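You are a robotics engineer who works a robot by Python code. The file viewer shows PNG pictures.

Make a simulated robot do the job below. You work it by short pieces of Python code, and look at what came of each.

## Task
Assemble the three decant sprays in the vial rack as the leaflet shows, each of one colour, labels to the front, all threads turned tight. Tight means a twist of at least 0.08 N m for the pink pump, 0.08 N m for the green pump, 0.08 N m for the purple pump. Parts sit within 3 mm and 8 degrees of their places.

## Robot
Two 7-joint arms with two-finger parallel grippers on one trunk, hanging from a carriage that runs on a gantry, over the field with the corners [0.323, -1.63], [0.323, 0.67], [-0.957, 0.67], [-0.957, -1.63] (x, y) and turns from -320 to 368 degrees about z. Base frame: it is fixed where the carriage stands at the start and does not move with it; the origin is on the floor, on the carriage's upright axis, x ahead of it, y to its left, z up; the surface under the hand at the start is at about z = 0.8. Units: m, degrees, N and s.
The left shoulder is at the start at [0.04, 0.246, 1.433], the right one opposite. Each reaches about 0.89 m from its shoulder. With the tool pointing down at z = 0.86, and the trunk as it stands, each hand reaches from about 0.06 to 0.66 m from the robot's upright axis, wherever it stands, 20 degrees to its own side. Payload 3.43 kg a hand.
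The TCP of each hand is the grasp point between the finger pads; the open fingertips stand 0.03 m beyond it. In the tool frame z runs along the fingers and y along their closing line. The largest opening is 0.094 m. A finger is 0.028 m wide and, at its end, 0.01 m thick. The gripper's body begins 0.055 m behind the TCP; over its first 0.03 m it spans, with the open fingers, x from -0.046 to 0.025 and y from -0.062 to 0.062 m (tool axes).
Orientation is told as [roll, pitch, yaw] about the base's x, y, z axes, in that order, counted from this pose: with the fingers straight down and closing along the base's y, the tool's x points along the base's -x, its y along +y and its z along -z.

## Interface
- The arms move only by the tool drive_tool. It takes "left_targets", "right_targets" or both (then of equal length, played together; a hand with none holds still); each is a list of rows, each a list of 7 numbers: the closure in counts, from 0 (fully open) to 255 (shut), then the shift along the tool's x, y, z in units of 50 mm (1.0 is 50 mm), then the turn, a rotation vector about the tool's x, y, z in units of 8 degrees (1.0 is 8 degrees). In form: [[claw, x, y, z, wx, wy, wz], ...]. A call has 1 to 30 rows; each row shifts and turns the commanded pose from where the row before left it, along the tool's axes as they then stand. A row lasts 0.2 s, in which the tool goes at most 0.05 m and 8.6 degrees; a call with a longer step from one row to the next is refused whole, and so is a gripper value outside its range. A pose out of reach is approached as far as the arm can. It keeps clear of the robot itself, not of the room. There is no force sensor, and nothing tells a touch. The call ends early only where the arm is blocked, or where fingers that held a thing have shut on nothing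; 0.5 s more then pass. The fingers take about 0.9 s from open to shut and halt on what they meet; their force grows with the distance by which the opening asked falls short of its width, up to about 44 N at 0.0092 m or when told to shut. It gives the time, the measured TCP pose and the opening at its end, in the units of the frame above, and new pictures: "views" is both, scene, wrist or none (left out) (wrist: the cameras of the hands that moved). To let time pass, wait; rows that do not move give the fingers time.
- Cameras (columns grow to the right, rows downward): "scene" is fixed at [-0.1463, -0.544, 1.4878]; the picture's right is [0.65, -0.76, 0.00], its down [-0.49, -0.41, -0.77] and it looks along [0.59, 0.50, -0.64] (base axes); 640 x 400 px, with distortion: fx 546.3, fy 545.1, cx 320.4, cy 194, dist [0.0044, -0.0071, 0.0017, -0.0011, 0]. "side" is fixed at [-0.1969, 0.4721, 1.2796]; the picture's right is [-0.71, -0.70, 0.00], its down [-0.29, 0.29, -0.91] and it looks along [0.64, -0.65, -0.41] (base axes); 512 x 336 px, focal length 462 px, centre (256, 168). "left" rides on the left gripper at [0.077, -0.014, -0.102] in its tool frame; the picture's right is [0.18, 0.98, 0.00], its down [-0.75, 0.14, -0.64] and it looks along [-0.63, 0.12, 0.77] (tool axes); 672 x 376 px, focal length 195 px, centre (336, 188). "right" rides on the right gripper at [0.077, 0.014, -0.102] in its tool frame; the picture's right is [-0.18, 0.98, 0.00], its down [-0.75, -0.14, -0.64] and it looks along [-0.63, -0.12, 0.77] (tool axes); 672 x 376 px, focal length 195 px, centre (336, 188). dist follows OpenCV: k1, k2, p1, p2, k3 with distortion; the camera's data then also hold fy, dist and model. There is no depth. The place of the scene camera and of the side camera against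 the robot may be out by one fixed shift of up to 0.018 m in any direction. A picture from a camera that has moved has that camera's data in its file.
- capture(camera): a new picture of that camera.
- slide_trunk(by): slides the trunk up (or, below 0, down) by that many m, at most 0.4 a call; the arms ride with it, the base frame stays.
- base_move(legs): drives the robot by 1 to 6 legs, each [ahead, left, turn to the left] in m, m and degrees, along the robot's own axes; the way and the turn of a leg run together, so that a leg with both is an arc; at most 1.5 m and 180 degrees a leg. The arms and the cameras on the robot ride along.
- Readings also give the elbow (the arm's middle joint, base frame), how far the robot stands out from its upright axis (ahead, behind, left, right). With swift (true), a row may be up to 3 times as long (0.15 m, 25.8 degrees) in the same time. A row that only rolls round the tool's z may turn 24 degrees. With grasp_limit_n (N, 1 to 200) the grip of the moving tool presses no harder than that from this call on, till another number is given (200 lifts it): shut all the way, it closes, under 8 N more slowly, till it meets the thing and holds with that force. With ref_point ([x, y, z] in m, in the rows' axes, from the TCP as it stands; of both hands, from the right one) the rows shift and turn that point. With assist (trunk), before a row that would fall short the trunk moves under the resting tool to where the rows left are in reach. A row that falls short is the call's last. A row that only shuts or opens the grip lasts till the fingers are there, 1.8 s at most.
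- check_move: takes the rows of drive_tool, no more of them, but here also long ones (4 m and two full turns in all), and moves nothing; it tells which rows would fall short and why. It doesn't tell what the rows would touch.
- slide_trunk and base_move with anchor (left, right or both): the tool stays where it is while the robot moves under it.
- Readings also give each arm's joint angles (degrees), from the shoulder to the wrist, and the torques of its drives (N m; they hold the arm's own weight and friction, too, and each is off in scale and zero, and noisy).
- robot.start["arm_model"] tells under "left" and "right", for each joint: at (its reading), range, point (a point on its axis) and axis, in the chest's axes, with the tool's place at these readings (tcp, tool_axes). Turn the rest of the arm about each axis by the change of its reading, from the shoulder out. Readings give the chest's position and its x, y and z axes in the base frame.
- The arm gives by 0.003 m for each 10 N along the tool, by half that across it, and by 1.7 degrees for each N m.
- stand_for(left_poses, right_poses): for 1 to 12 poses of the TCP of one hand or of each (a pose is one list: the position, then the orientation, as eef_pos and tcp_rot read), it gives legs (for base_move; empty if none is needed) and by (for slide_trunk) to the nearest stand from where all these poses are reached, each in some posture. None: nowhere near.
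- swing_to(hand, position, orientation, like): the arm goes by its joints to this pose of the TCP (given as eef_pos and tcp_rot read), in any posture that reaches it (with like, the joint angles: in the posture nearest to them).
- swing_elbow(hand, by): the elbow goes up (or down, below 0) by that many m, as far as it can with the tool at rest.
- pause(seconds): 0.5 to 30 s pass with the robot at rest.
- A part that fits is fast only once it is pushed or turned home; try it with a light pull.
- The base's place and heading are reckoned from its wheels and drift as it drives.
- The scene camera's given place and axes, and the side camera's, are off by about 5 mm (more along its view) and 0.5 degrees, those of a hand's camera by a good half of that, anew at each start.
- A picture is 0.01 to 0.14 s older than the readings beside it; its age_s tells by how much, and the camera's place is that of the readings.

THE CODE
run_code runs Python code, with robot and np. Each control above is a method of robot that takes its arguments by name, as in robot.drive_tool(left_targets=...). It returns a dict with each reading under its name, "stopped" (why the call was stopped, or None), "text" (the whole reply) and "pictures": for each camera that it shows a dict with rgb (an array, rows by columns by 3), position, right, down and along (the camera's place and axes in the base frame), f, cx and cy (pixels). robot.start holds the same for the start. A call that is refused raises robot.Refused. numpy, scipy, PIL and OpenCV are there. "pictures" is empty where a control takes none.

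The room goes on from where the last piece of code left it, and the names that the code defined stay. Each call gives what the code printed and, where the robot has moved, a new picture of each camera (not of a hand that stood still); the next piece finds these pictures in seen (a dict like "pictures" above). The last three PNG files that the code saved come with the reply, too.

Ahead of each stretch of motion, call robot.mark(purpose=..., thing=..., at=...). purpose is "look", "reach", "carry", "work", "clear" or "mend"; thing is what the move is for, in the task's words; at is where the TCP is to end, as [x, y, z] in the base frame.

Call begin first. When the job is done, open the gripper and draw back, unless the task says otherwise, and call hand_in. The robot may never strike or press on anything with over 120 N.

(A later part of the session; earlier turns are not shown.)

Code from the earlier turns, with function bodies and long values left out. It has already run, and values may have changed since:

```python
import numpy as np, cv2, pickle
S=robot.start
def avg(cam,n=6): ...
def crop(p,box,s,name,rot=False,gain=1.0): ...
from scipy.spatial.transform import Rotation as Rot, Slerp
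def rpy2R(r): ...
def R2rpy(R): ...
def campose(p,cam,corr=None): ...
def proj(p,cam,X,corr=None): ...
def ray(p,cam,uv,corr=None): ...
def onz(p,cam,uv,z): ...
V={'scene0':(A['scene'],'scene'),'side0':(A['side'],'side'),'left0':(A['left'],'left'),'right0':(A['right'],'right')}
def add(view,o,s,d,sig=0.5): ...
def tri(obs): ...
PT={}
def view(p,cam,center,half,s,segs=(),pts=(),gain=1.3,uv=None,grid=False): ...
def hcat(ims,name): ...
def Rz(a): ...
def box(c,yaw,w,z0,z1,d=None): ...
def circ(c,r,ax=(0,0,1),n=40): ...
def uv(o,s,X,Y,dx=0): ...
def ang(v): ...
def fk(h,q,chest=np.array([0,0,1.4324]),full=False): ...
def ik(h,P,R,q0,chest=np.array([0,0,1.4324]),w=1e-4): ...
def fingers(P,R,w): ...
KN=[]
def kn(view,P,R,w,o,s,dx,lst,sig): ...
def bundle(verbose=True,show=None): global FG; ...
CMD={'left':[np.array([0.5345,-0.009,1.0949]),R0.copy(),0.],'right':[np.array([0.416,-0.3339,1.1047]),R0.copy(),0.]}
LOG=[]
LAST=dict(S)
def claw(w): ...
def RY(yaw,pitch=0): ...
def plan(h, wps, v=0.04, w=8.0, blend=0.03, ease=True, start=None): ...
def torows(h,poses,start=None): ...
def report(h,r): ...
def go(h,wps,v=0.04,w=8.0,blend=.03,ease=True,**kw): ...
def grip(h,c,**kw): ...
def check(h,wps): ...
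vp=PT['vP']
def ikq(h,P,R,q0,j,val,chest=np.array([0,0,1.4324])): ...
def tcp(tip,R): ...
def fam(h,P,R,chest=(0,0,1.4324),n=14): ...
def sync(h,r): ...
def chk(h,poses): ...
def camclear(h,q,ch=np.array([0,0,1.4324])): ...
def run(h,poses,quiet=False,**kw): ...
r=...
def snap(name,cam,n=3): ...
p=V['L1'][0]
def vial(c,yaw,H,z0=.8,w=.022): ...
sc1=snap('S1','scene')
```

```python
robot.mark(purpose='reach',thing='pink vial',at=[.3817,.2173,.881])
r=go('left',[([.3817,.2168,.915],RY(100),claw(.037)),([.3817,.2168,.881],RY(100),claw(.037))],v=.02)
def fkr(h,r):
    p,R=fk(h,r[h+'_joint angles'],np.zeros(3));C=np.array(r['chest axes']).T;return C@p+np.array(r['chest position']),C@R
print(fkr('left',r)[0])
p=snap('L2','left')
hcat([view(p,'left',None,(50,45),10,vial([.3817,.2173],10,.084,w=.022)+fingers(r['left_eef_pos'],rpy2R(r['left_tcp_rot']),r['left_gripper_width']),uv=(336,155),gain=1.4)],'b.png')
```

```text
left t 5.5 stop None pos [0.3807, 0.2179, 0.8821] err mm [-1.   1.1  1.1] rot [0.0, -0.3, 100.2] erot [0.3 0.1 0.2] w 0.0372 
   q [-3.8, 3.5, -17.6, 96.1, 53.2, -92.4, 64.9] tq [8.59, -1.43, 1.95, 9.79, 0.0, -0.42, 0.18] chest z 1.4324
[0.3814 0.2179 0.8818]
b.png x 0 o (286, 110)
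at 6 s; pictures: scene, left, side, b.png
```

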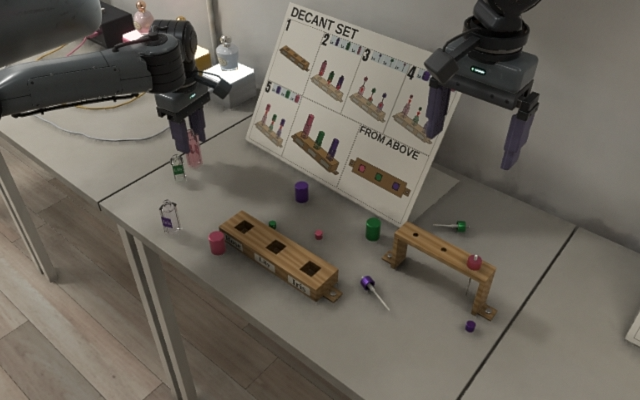

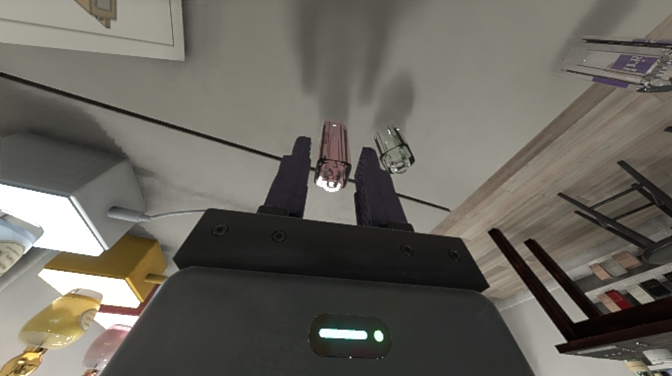

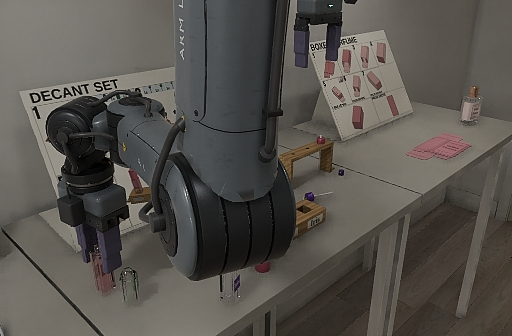

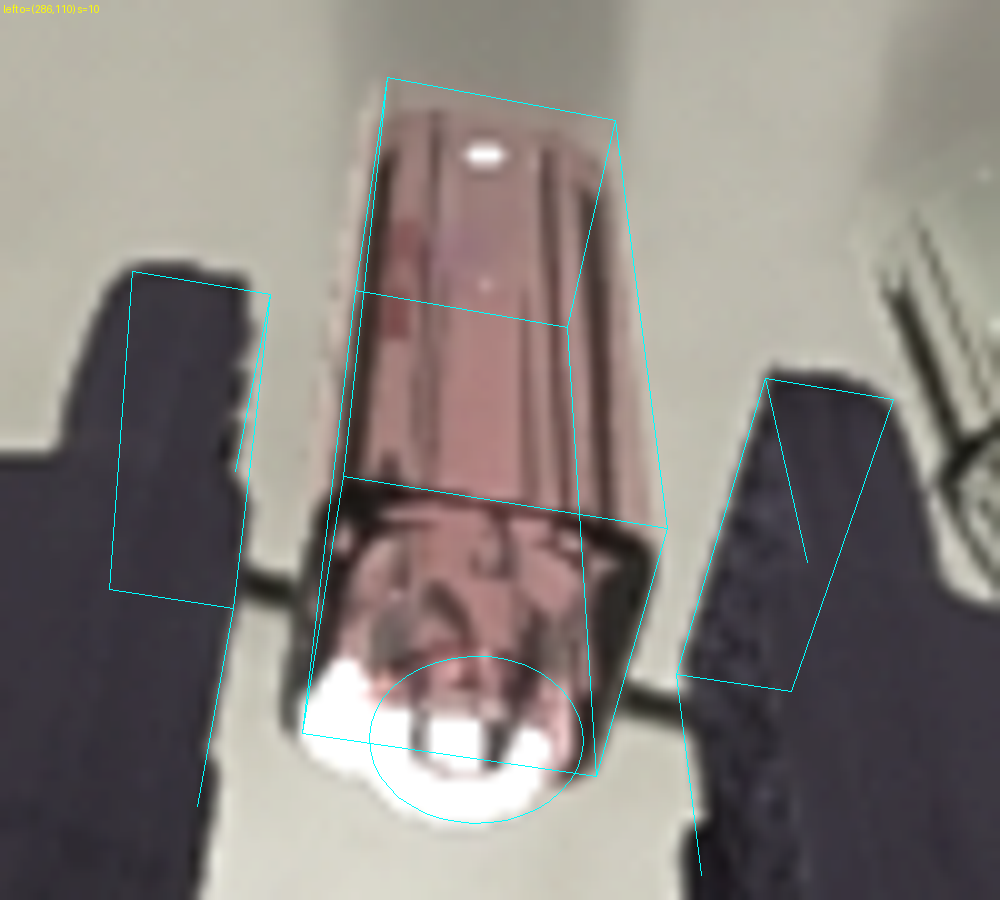

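```python
r=grip('left',255,grasp_limit_n=15)
print(fkr('left',r)[0]);zgrip=fkr('left',r)[0][2]
robot.mark(purpose='carry',thing='pink vial',at=[.2983,-.0157,.887])
r=robot.slide_trunk(by=0.06);LAST.update(r)
if r['stopped'] is None:
    for h in CMD: CMD[h][0]=CMD[h][0]+[0,0,.06]
report('left',r)
H=[np.mean([PT[f'h{i}{k}'] for k in('BL','BR','FL','FR')],0) for i in(1,2,3)];print(H)
pa=plan('left',[([.375,.20,.96],RY(85),None),([H[0][0],H[0][1]+.02,.955],RY(-75),None),([H[0][0],H[0][1],.925],RY(-90),None)],w=8.4)
chk('left',pa)
p=snap('L3','left')
hcat([view(p,'left',None,(50,45),10,uv=(336,155),gain=1.4)],'b.png')
```

```text
left t 7.1 stop None pos [0.3807, 0.218, 0.882] err mm [-1.   1.2  1. ] rot [-0.1, -0.3, 100.2] erot [ 0.3 -0.   0.2] w 0.0235 
   q [-3.8, 3.5, -17.6, 96.1, 53.2, -92.4, 64.9] tq [8.06, -2.3, 2.52, 10.03, -0.04, -0.47, 0.13] chest z 1.4324
[0.3814 0.2179 0.8818]
left t 8.4 stop None pos [0.3809, 0.2172, 0.9411] err mm [-0.8  0.4  0.1] rot [-0.1, -0.3, 100.2] erot [ 0.3 -0.   0.2] w 0.0235 
   q [-3.6, 3.4, -17.8, 95.7, 54.8, -92.3, 63.4] tq [9.3, -2.03, 2.01, 9.9, 0.04, -0.55, 0.15] chest z 1.4944
[array([ 0.2983, -0.0157,  0.83  ]), array([ 0.2977, -0.0911,  0.8306]), array([ 0.2979, -0.1659,  0.8304])]
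24 every row is in reach
b.png x 0 o (286, 110)
at 8 s; pictures: scene, right, left, side, b.png
```

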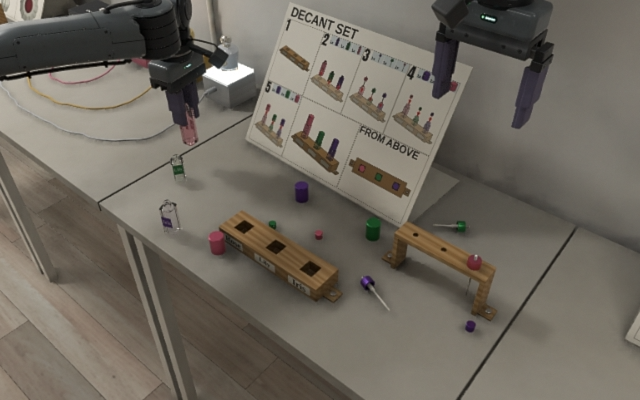

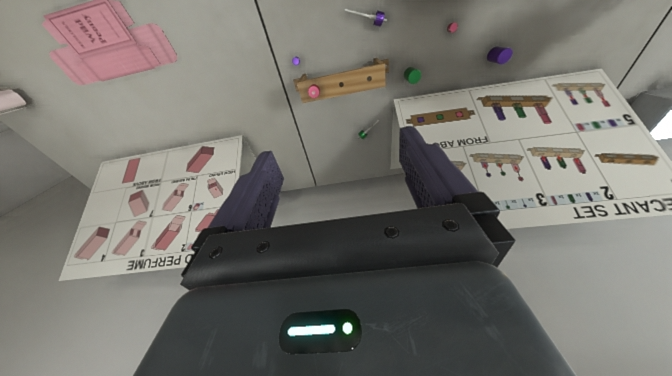

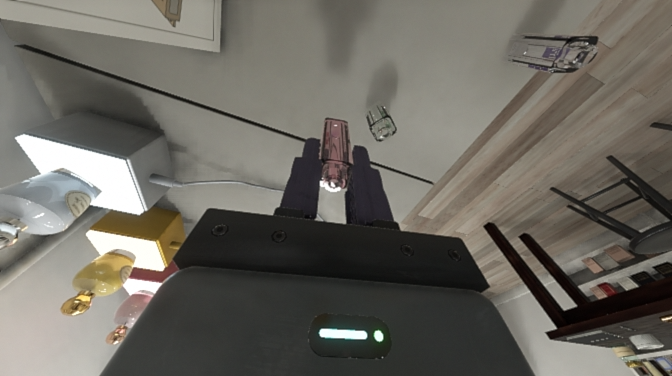

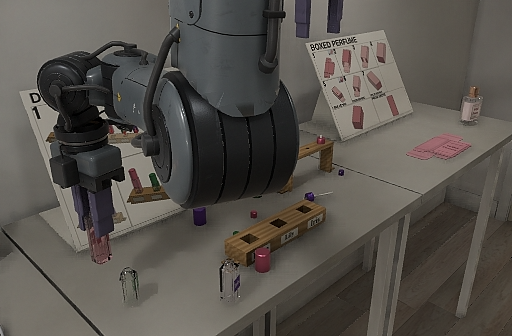

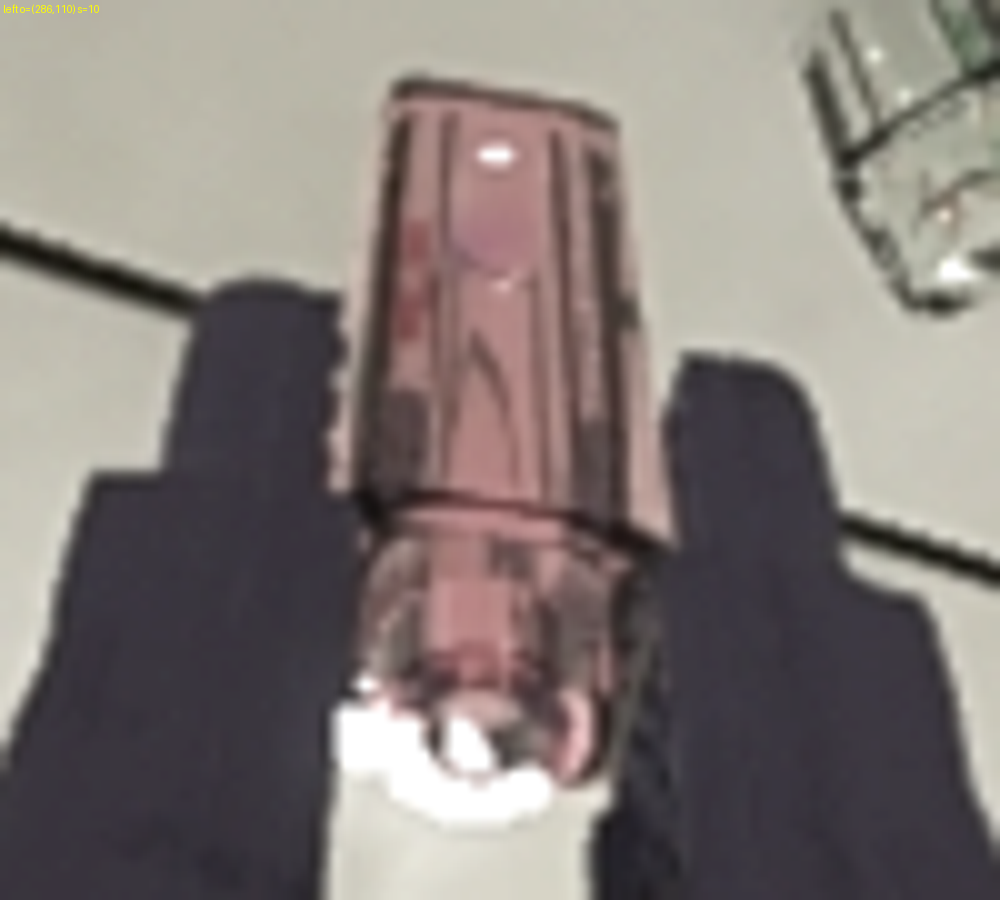

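```python
snap('R1','right');snap('S2','scene');snap('D2','side')
POSE={'L3':dict(r),'R1':dict(r)}
r=go('left',[([.375,.20,.96],RY(85),None),([H[0][0],H[0][1]+.02,.955],RY(-75),None),([H[0][0],H[0][1],.932],RY(-90),None)],w=8.4)
print(fkr('left',r)[0])
def snap(name,cam,n=3):
    V[name]=(avg(cam,n),cam);POSE[name]={k:v for k,v in LAST.items() if k!='pictures'}
    if cam in('left','right'):
        P,R=fkr(cam,LAST);p=V[name][0];print(name,'mount fk',R.T@(p['position']-P),'read',rpy2R(LAST[cam+'_tcp_rot']).T@(p['position']-LAST[cam+'_eef_pos']))
    return V[name][0]
p=snap('L4','left')
def holes(): return sum([box(h,0,.024,.8303,.8303)[:1] for h in H],[])
hcat([view(p,'left',None,(70,60),9,holes(),uv=(336,150),gain=1.4)],'b.png')
s=snap('S4','scene');d=snap('D4','side')
hcat([view(s,'scene',H[0]+[0,0,.02],(30,40),12,holes()),view(d,'side',H[0]+[0,0,.02],(30,40),12,holes())],'a.png')
```

```text
left t 13.7 stop None pos [0.2977, -0.0164, 0.9331] err mm [-0.6 -0.7  1.1] rot [-0.1, 0.1, -90.0] erot [0.1 0.1 0. ] w 0.0235 
   q [-3.0, 2.4, -41.4, 93.9, -17.8, -90.2, -30.7] tq [6.45, -7.2, 1.83, 10.09, -0.11, -0.45, 0.09] chest z 1.4945
[ 0.2966 -0.0145  0.9336]
L4 mount fk [ 0.0773 -0.0134 -0.1006] read [ 0.0794 -0.0145 -0.1009]
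b.png x 0 o (266, 90)
a.png x 0 o (213, 178)
a.png x 720 o (219, 189)
at 14 s; pictures: scene, left, side, b.png, a.png
```

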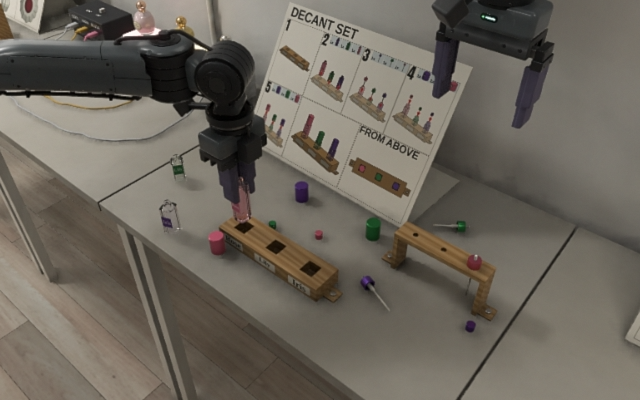

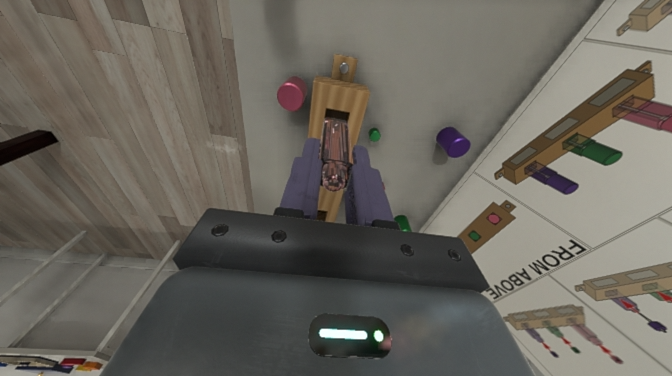

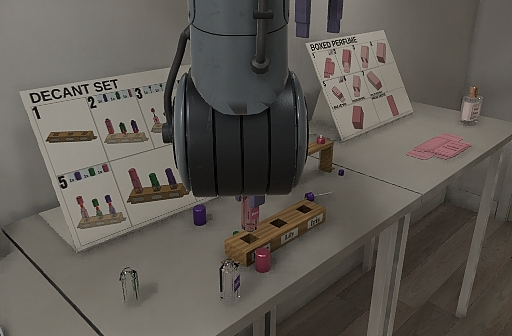

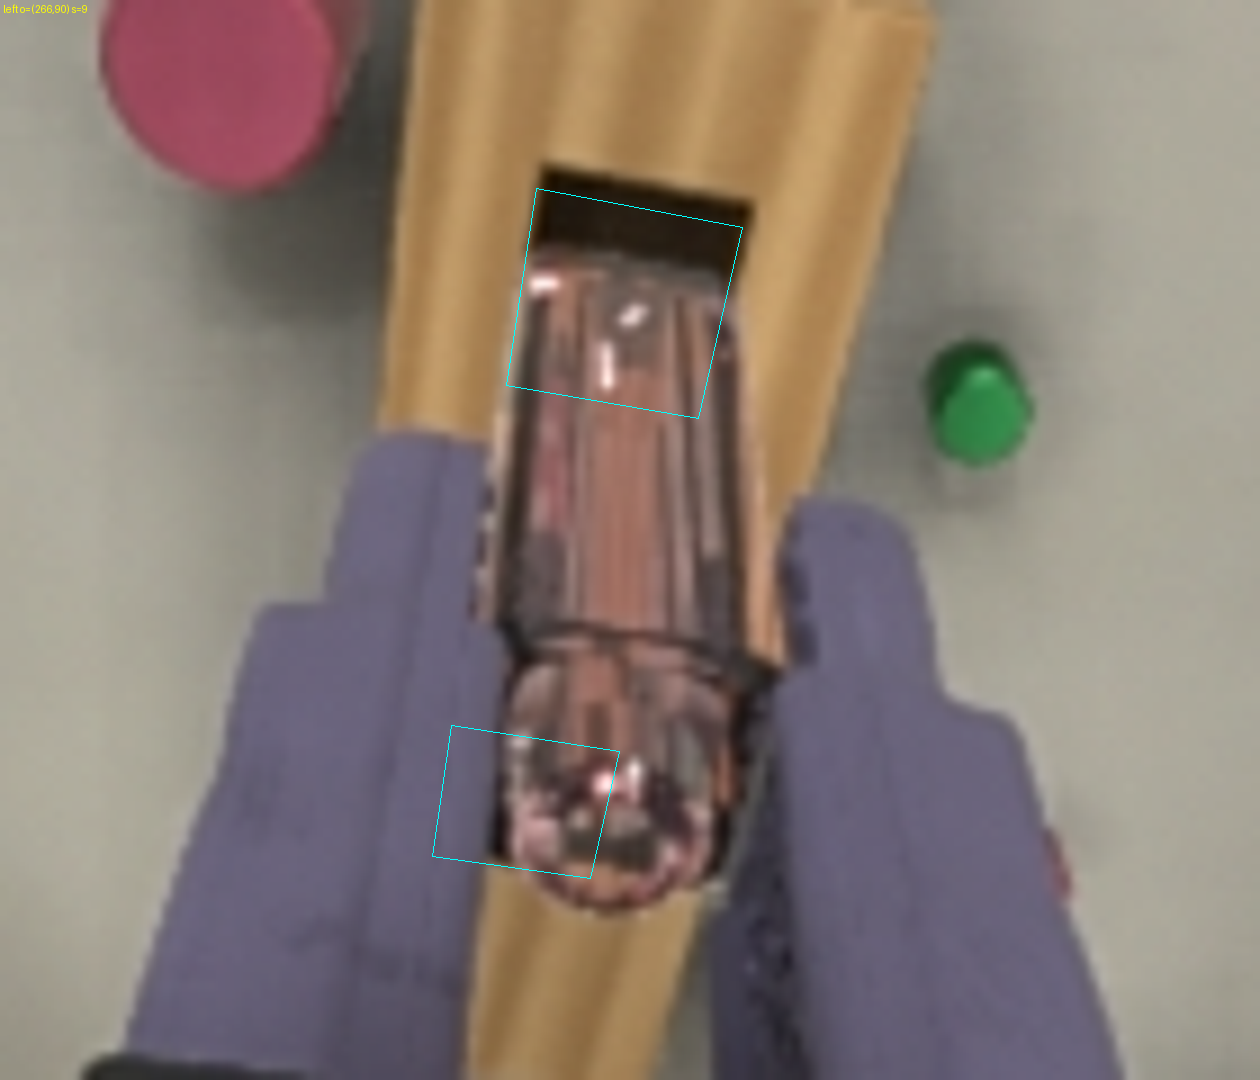

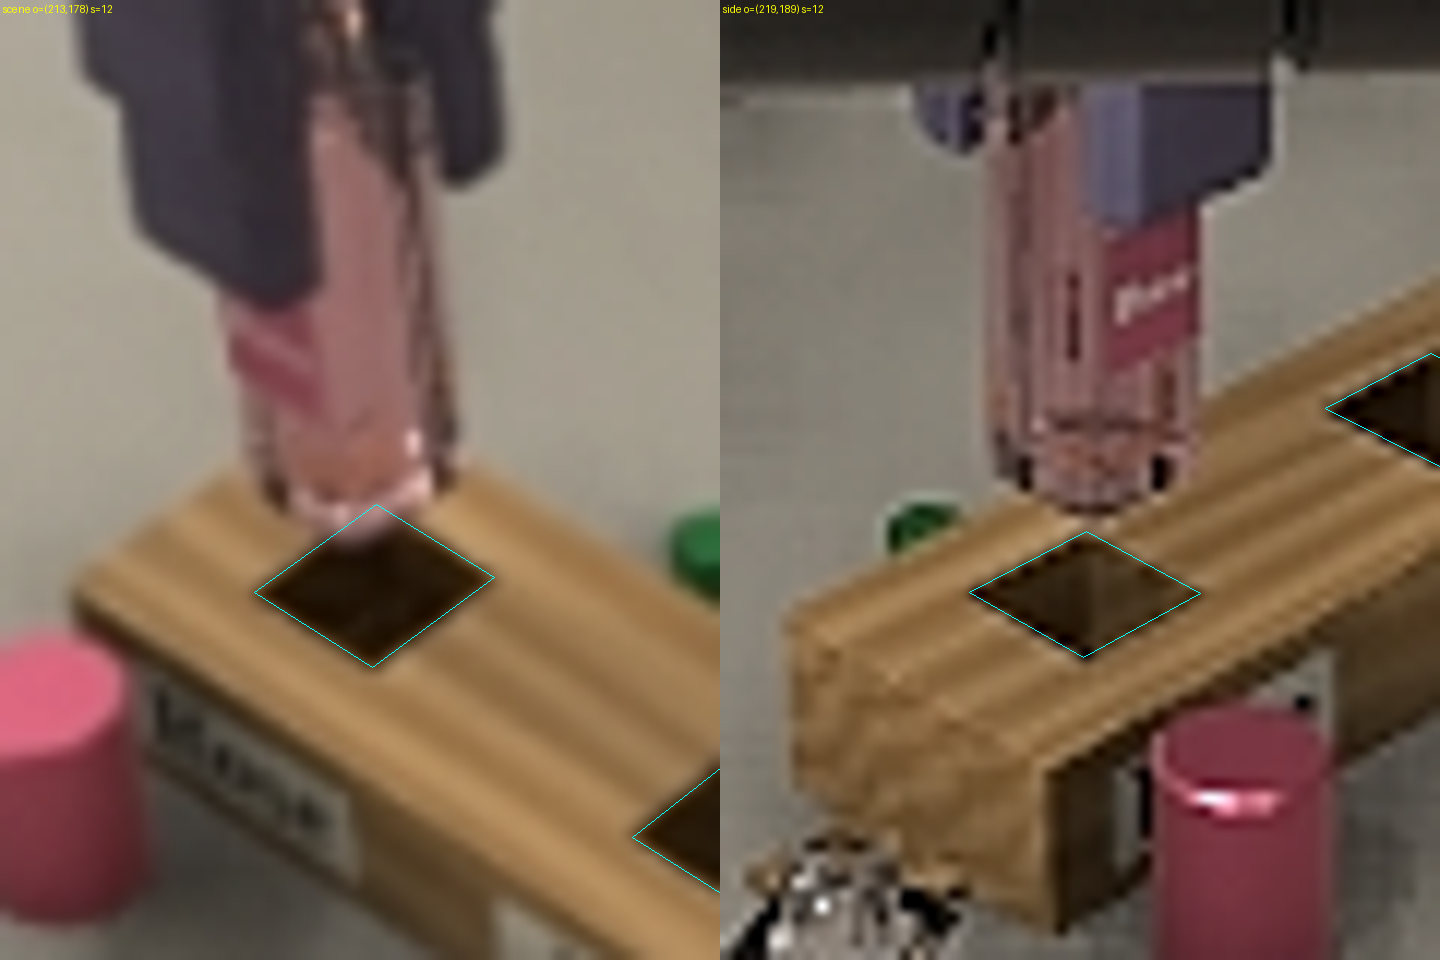

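```python
MT={}
for h,y in(('left',-.0144),('right',.0144)):
    p0=S['pictures'][h];Rf=fkr(h,S)[1]
    MT[h]=(np.array([.077,y,-.102]),Rf.T@np.stack([p0['right'],p0['down'],p0['along']],1))
def fix(name):
    p,h=V[name];P,R=fkr(h,POSE[name]);p.setdefault('pos_read',p['position']);p['position']=P+R@MT[h][0];M=R@MT[h][1];p['right'],p['down'],p['along']=M.T
POSE['left0']=POSE['right0']=S;POSE['L1']=LOG[1][2];POSE['L2']=LOG[2][2]
print([l[2]['time'] for l in LOG])
for n in V:
    if V[n][1] in MT: fix(n);print(n,(V[n][0]['pos_read']-V[n][0]['position'])*1000)
def snap(name,cam,n=3):
    V[name]=(avg(cam,n),cam);POSE[name]={k:v for k,v in LAST.items() if k!='pictures'}
    if cam in MT: fix(name)
    return V[name][0]
p=V['L4'][0]
hcat([view(p,'left',None,(105,60),7,holes(),pts=[PT[k] for k in PT],uv=(372,108),gain=1.3)],'a.png')
hcat([view(p,'left',None,(110,40),7,holes(),pts=[PT[k] for k in PT],uv=(410,215),gain=1.3)],'b.png')
hcat([view(V['R1'][0],'right',None,(120,75),6,pts=[PT[k] for k in PT],uv=(400,75),gain=1.3)],'c.png')
```

```text
[1.2, 4.3, 5.5, 7.1, 13.7]
left0 [ 0.4358 -1.7021 -0.5491]
right0 [-1.7126 -0.9491  0.9253]
L1 [-0.7347 -0.6413 -0.1433]
L2 [ 0.0694 -0.9912 -0.2743]
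L3 [ 1.112  -0.1606 -3.2187]
R1 [-0.538  -0.1712 -1.4775]
L4 [ 0.9465  0.2997 -1.4143]
a.png x 0 o (267, 48)
b.png x 0 o (300, 175)
c.png x 0 o (280, 0)
at 14 s; pictures: a.png, b.png, c.png
```

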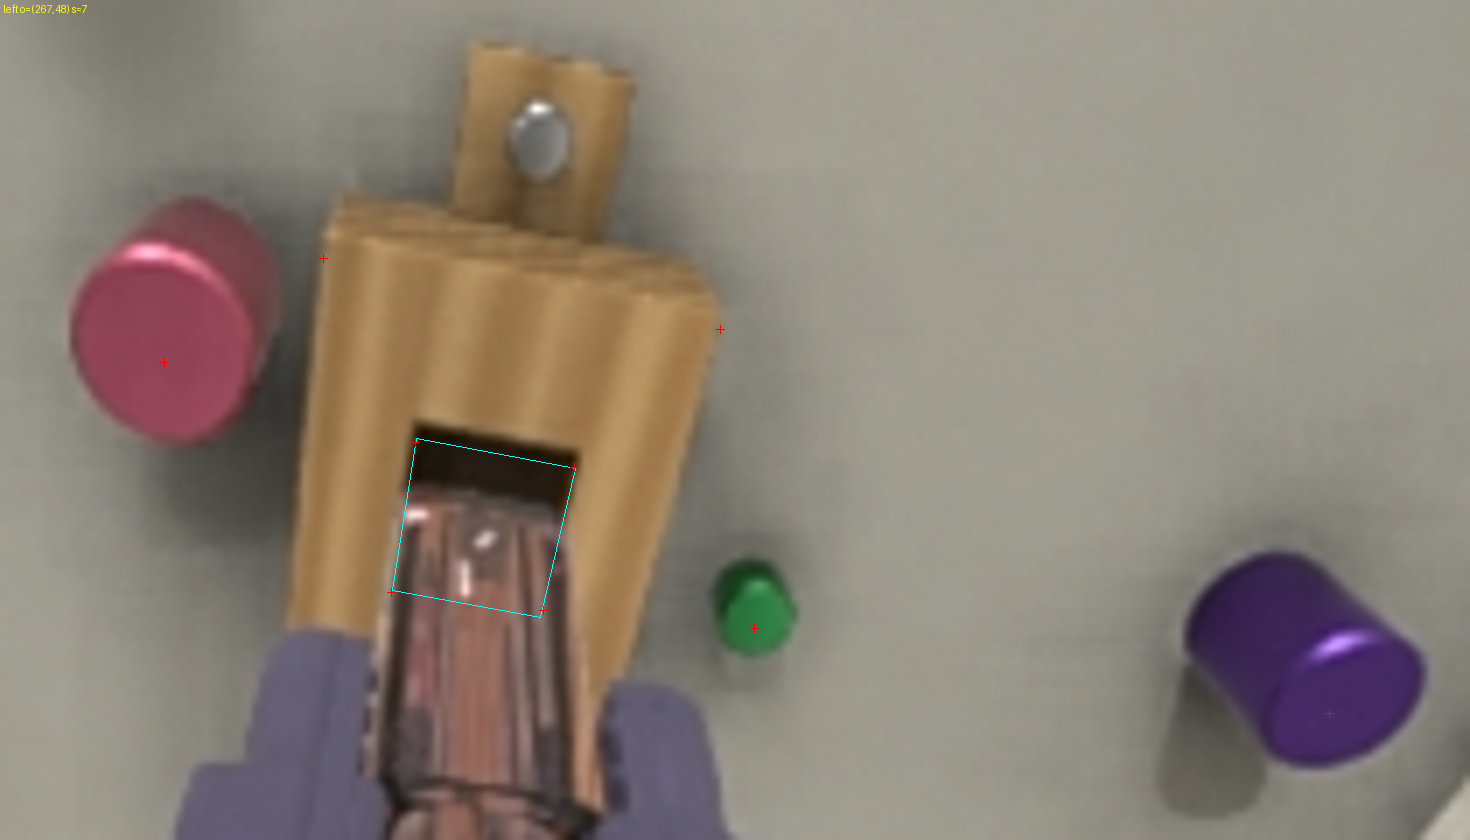

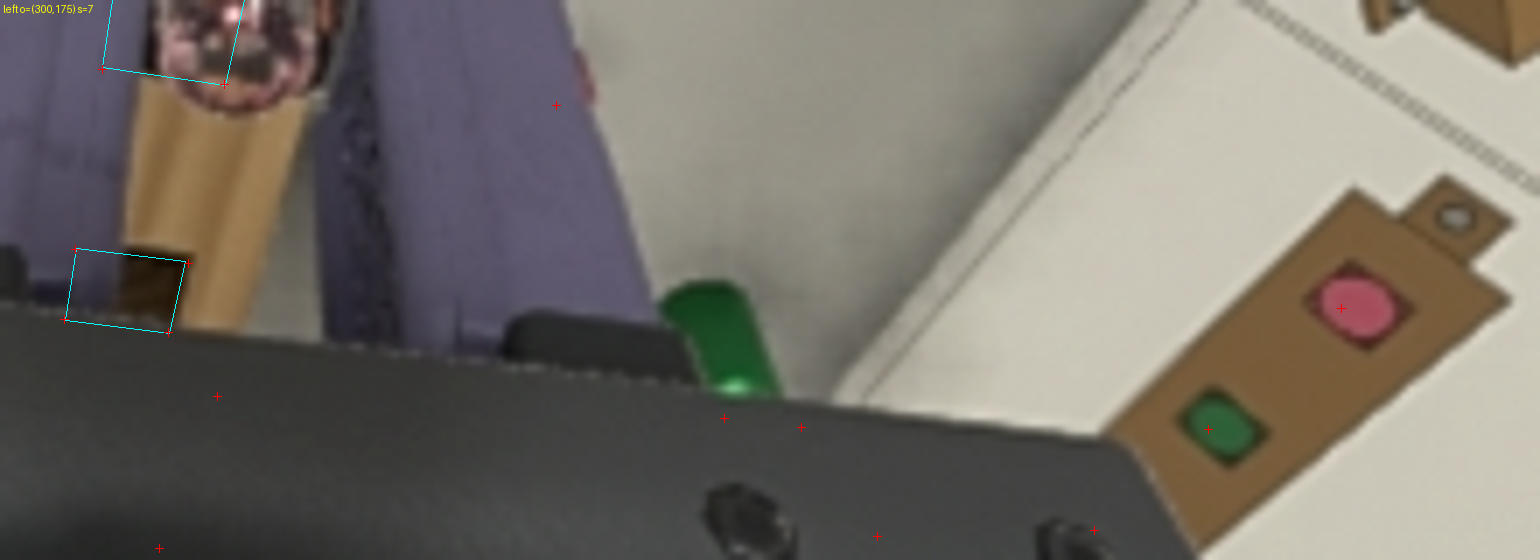

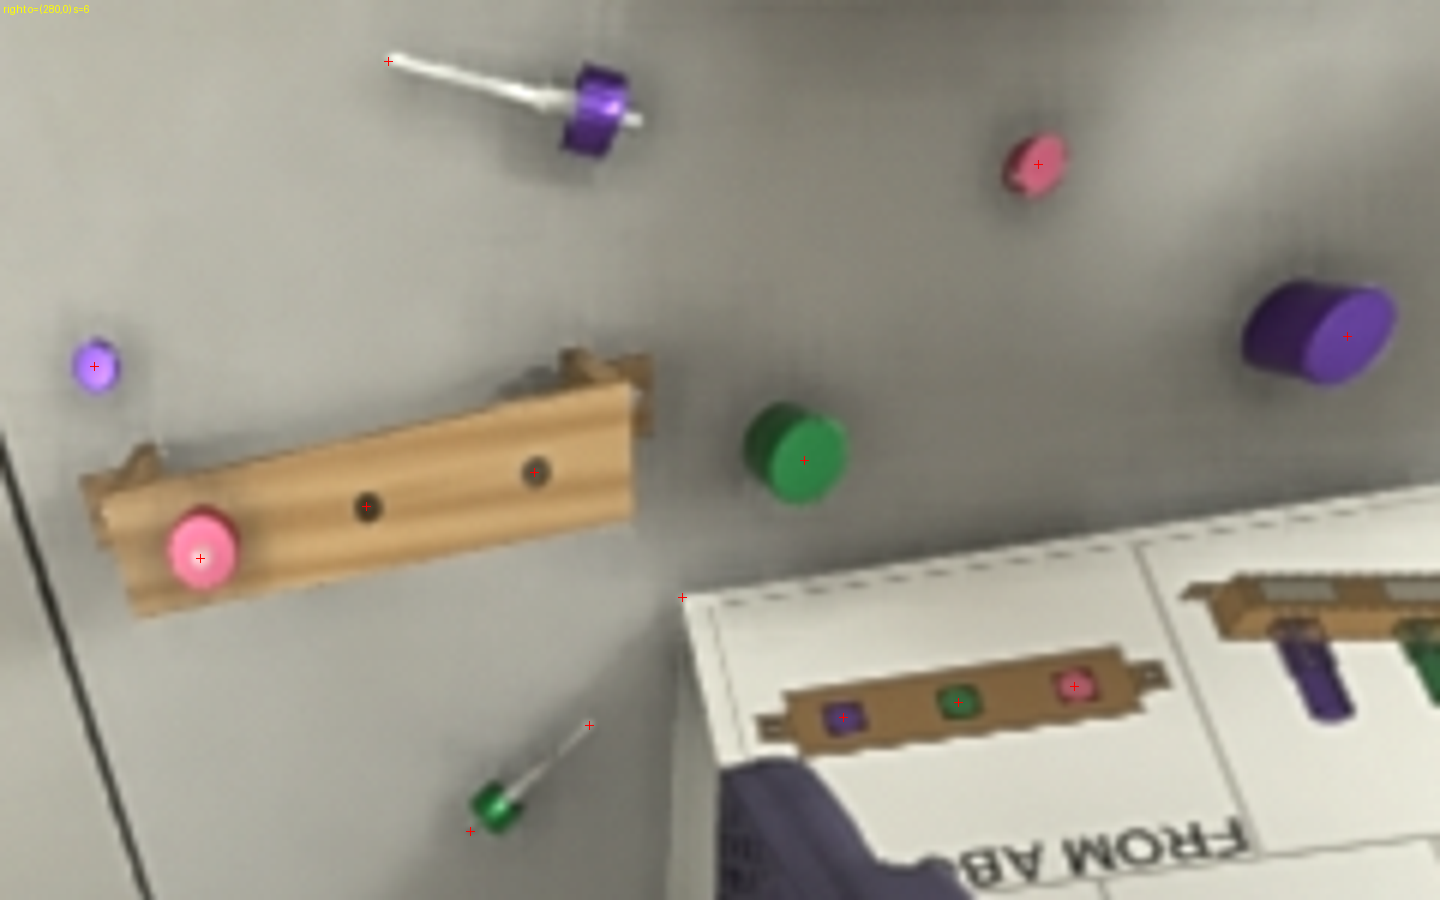

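```python
add('L4',(267,48),7,dict(capP=(165,347),butG=(757,618),capU=(1342,703),rFL=(328,233),rBL=(721,302)),.5)
add('L4',(267,48),7,dict(h1FL=(416,418),h1BL=(583,452)),.25)
add('L4',(300,175),7,dict(lP=(1359,305),lG=(1222,427),h3BL=(196,255)),.4)
add('R1',(280,0),6,dict(tipU=(389,58),butP=(1039,165),capU=(1349,335),capG=(808,459),butU=(96,366),s1=(536,472),s2=(368,507),stemP=(202,558),lBR=(682,597),tipG=(591,724),lU=(845,718),lG=(959,702),lP=(1076,686)),.4)
PLf,RLf=fkr('left',S);PRf,RRf=fkr('right',S)
KN[:]=[(v,)+((PLf,RLf) if P[1]>-.1 else (PRf,RRf))+(sx,sy,w,u,sig) for v,P,R,sx,sy,w,u,sig in KN]
bundle(show=['v','h','r'])
for l in LOG: print((np.array(l[2][l[0]+'_eef_pos'])-fkr(l[0],l[2])[0])*1000,(np.array(l[2]['right_eef_pos'])-fkr('right',l[2])[0])*1000,(fkr(l[0],l[2])[0]-l[1][0])*1000)
print((np.array(POSE['L3']['left_eef_pos'])-fkr('left',POSE['L3'])[0])*1000)
H=[np.mean([PT[f'h{i}{k}'] for k in('BL','BR','FL','FR')],0) for i in(1,2,3)];print(H)
def intool(name,uvp,z):
    p,h=V[name];P,R=fkr(h,POSE[name]);t,v=ray(p,h,uvp);t=R.T@(t-P);v=R.T@v;return t+v*(z-t[2])/v[2]
P,R=fkr('left',LAST)
print('vial bottom',[intool('L3',uv((286,110),10,*a),.0815) for a in[(392,72),(622,110)]])
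print('hole',[intool('L4',uv((267,48),7,*a),P[2]-H[0][2]) for a in[(416,418),(583,452)]])
print(P,R2rpy(R))
```

```text
scene0 rms 0.21  []
side0 rms 0.14  []
right0 rms 0.3 [-0.6 -0.   0.2] [('capG', [1.3, 0.1])]
left0 rms 0.16 [0.1 0.1 0. ] []
L1 rms 0.33 [-0.2  0.   0.1] []
L4 rms 0.14 [ 0.4 -0.1 -0.2] []
R1 rms 0.11 [ 0.7  0.1 -0. ] []
fingers [[-1.3, 0.1], [0.5, -0.2], [0.3, -0.4], [-0.3, 0.3], [0.1, -0.3], [0.0, 0.2], [-0.1, 0.4], [-0.1, -0.4], [0.4, -0.1], [0.6, 0.1], [-0.7, -0.5], [-0.7, 0.0], [-0.6, 0.8], [-0.0, -0.0], [0.1, -0.5], [0.2, 0.3]] [0.0135 0.0004 0.0299]
scene [9.145  9.9328 5.1425] [-0.4089  0.3663  0.1861]
side [2.6298 5.9279 2.104 ] [ 0.1637 -0.2587 -0.5207]
left [ 0.7219 -1.157   0.8217] [0.1696 0.0772 0.1963]
right [-0.9035 -0.1156  1.3032] [-0.2166  0.1422  0.2075]
h1BL [ 0.311  -0.0023  0.8283]
h1BR [ 0.311  -0.0255  0.8278]
h1FL [ 0.2859 -0.0021  0.8284]
h1FR [ 0.2866 -0.0268  0.8284]
h2BL [ 0.3104 -0.0781  0.8287]
h2BR [ 0.3101 -0.1019  0.8289]
h2FL [ 0.2861 -0.0782  0.8289]
h2FR [ 0.2863 -0.102   0.8291]
h3BL [ 0.3116 -0.1538  0.828 ]
h3BR [ 0.3104 -0.177   0.8288]
h3FL [ 0.2863 -0.153   0.8291]
h3FR [ 0.2863 -0.1768  0.829 ]
rBL [0.3256 0.0208 0.8276]
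rBR [ 0.3257 -0.1995  0.8279]
rFL [0.2705 0.0196 0.8287]
rFR [ 0.2712 -0.2001  0.8301]
vG [0.3321 0.2045 0.8572]
vP [0.3827 0.2192 0.8827]
vU [0.2296 0.0953 0.87  ]
[ 0.2043 -1.0004 -0.2585] [-1.8607 -0.2548  0.1898] [ 150.6349 -225.8614  160.0585]
[ 0.2974 -0.008   0.3603] [-1.8279 -0.2548  0.2316] [-0.4582  2.0461  0.6397]
[-0.7337 -0.0259  0.3391] [-1.5095 -0.5797  0.1382] [-0.2663  1.1259  0.7609]
[-0.7337  0.0741  0.2391] [-1.8607 -0.2548  0.1898] [-0.2663  1.1259  0.7609]
[ 1.0977 -1.9    -0.4793] [ 0.6431  0.5306 -1.7293] [-1.7037  1.1872  1.5793]
[ 0.335  -1.0725 -1.5684]
[array([ 0.2986, -0.0142,  0.8282]), array([ 0.2982, -0.09  ,  0.8289]), array([ 0.2987, -0.1652,  0.8287])]
vial bottom [array([ 0.0113, -0.011 ,  0.0815]), array([0.0117, 0.011 , 0.0815])]
hole [array([ 0.0125, -0.0108,  0.1054]), array([0.0121, 0.0144, 0.1054])]
[ 0.2966 -0.0145  0.9336] [ -0.1819  -0.0076 -89.9459]
at 14 s; pictures: none, as the robot has not moved
```

```python
def sync(h,r=None):
    P,R=fkr(h,r or LAST);u,s,vt=np.linalg.svd(R);CMD[h]=[P,u@vt,CMD[h][2]]
def report(h,r):
    P,R=fkr(h,r);er=np.degrees(Rot.from_matrix(R@CMD[h][1].T).as_rotvec())
    print(h,'t',r['time'],'stop',r['stopped'],'fk',P,'err',((P-CMD[h][0])*1000).round(1),'read-fk',((r[h+'_eef_pos']-P)*1000).round(1),'rot',R2rpy(R).round(1),'erot',er.round(2),'w',r[h+'_gripper_width'],'\n   q',r[h+'_joint angles'],'tq',r[h+'_joint torques'],'chest z',r['chest position'][2])
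sync('left')
r=go('left',[([.2984,-.0146,.9135],RY(-90),None)],v=.01)
p=snap('L5','left');s=snap('S5','scene');d=snap('D5','side')
def holes(): return sum([box(h,0,.025,.8285,.8285)[:1] for h in H],[])
hcat([view(p,'left',None,(30,30),14,uv=(336,125),gain=1.4)],'b.png')
hcat([view(s,'scene',H[0]+[0,0,.01],(20,20),16,holes()),view(d,'side',H[0]+[0,0,.01],(20,20),16,holes())],'a.png')
```

```text
left t 14.8 stop None fk [ 0.2977 -0.0148  0.9137] err [-0.7 -0.2  0.2] read-fk [ 0.6  1.2 -1.8] rot [ -0.1  -0.1 -89.9] erot [-0.1   0.14  0.07] w 0.0235 
   q [-1.9, 2.8, -42.4, 90.2, -17.3, -86.8, -30.2] tq [7.04, -6.91, 2.05, 10.3, 0.01, -0.37, 0.13] chest z 1.4945
b.png x 0 o (306, 95)
a.png x 0 o (224, 203)
a.png x 640 o (229, 214)
at 15 s; pictures: scene, left, side, b.png, a.png
```

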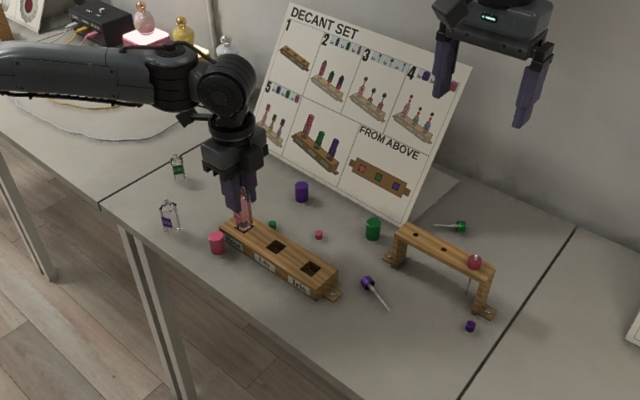

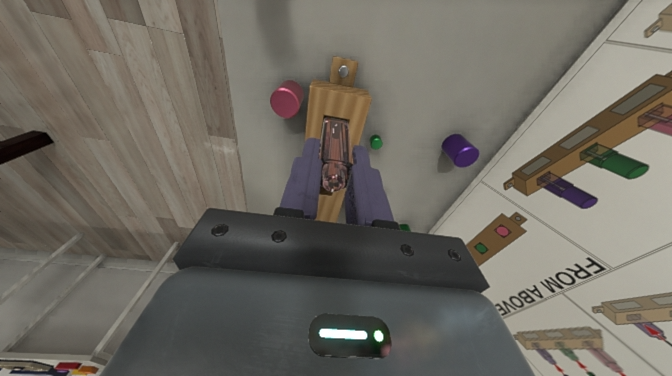

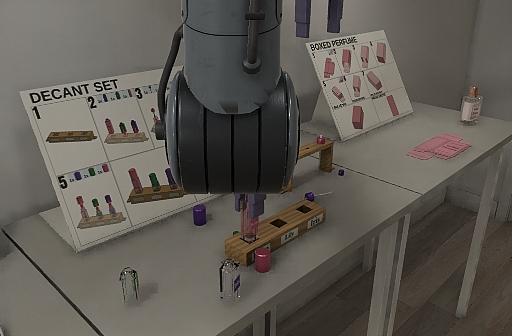

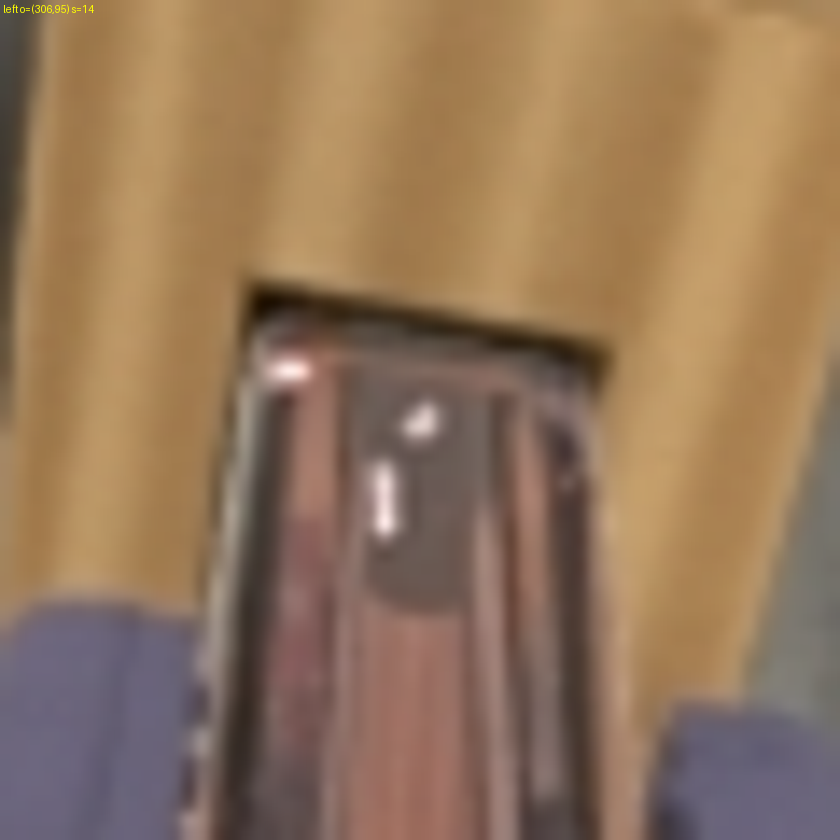

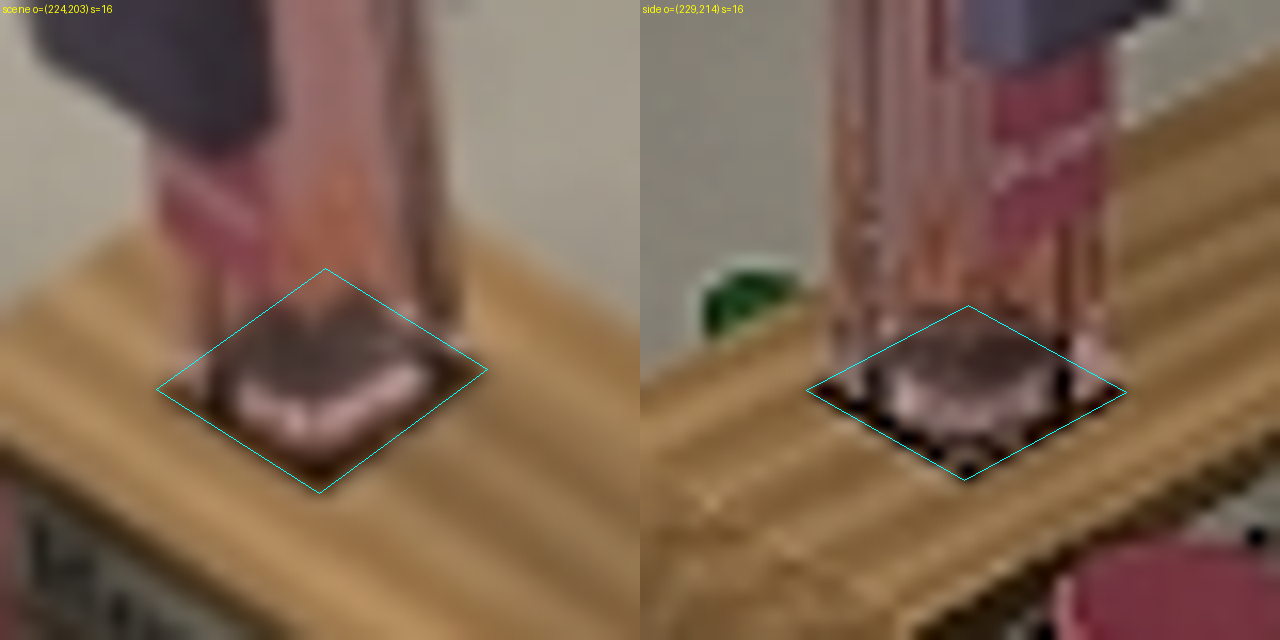

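```python
r=go('left',[([.2985,-.0148,.886],RY(-90),None)],v=.007)
p=snap('L6','left');s=snap('S6','scene');d=snap('D6','side')
hcat([view(V['L5'][0],'left',None,(30,50),9,uv=(336,150),gain=1.4),view(p,'left',None,(30,50),9,uv=(336,150),gain=1.4)],'b.png')
hcat([view(s,'scene',H[0]+[0,0,.01],(20,20),16,holes()),view(d,'side',H[0]+[0,0,.01],(20,20),16,holes())],'a.png')
hcat([view(s,'scene',H[2],(16,16),20,box(H[2],0,.025,.804,.8285),gain=3),view(s,'scene',H[2],(16,16),20,gain=4)],'c.png')
```

```text
left t 16.4 stop None fk [ 0.2991 -0.0152  0.8924] err [ 0.6 -0.4  6.4] read-fk [-0.3 -0.5 -1.8] rot [ -0.2  -0.1 -90. ] erot [-0.09  0.18 -0.02] w 0.0233 
   q [-0.5, 2.9, -43.6, 85.8, -16.8, -83.2, -29.7] tq [5.44, -5.42, 2.38, 4.68, 0.19, 0.5, 0.09] chest z 1.4947
b.png x 0 o (306, 100)
b.png x 540 o (306, 100)
a.png x 0 o (224, 203)
a.png x 640 o (229, 214)
c.png x 0 o (295, 253)
c.png x 640 o (295, 253)
at 16 s; pictures: scene, left, side, b.png, a.png, c.png
```

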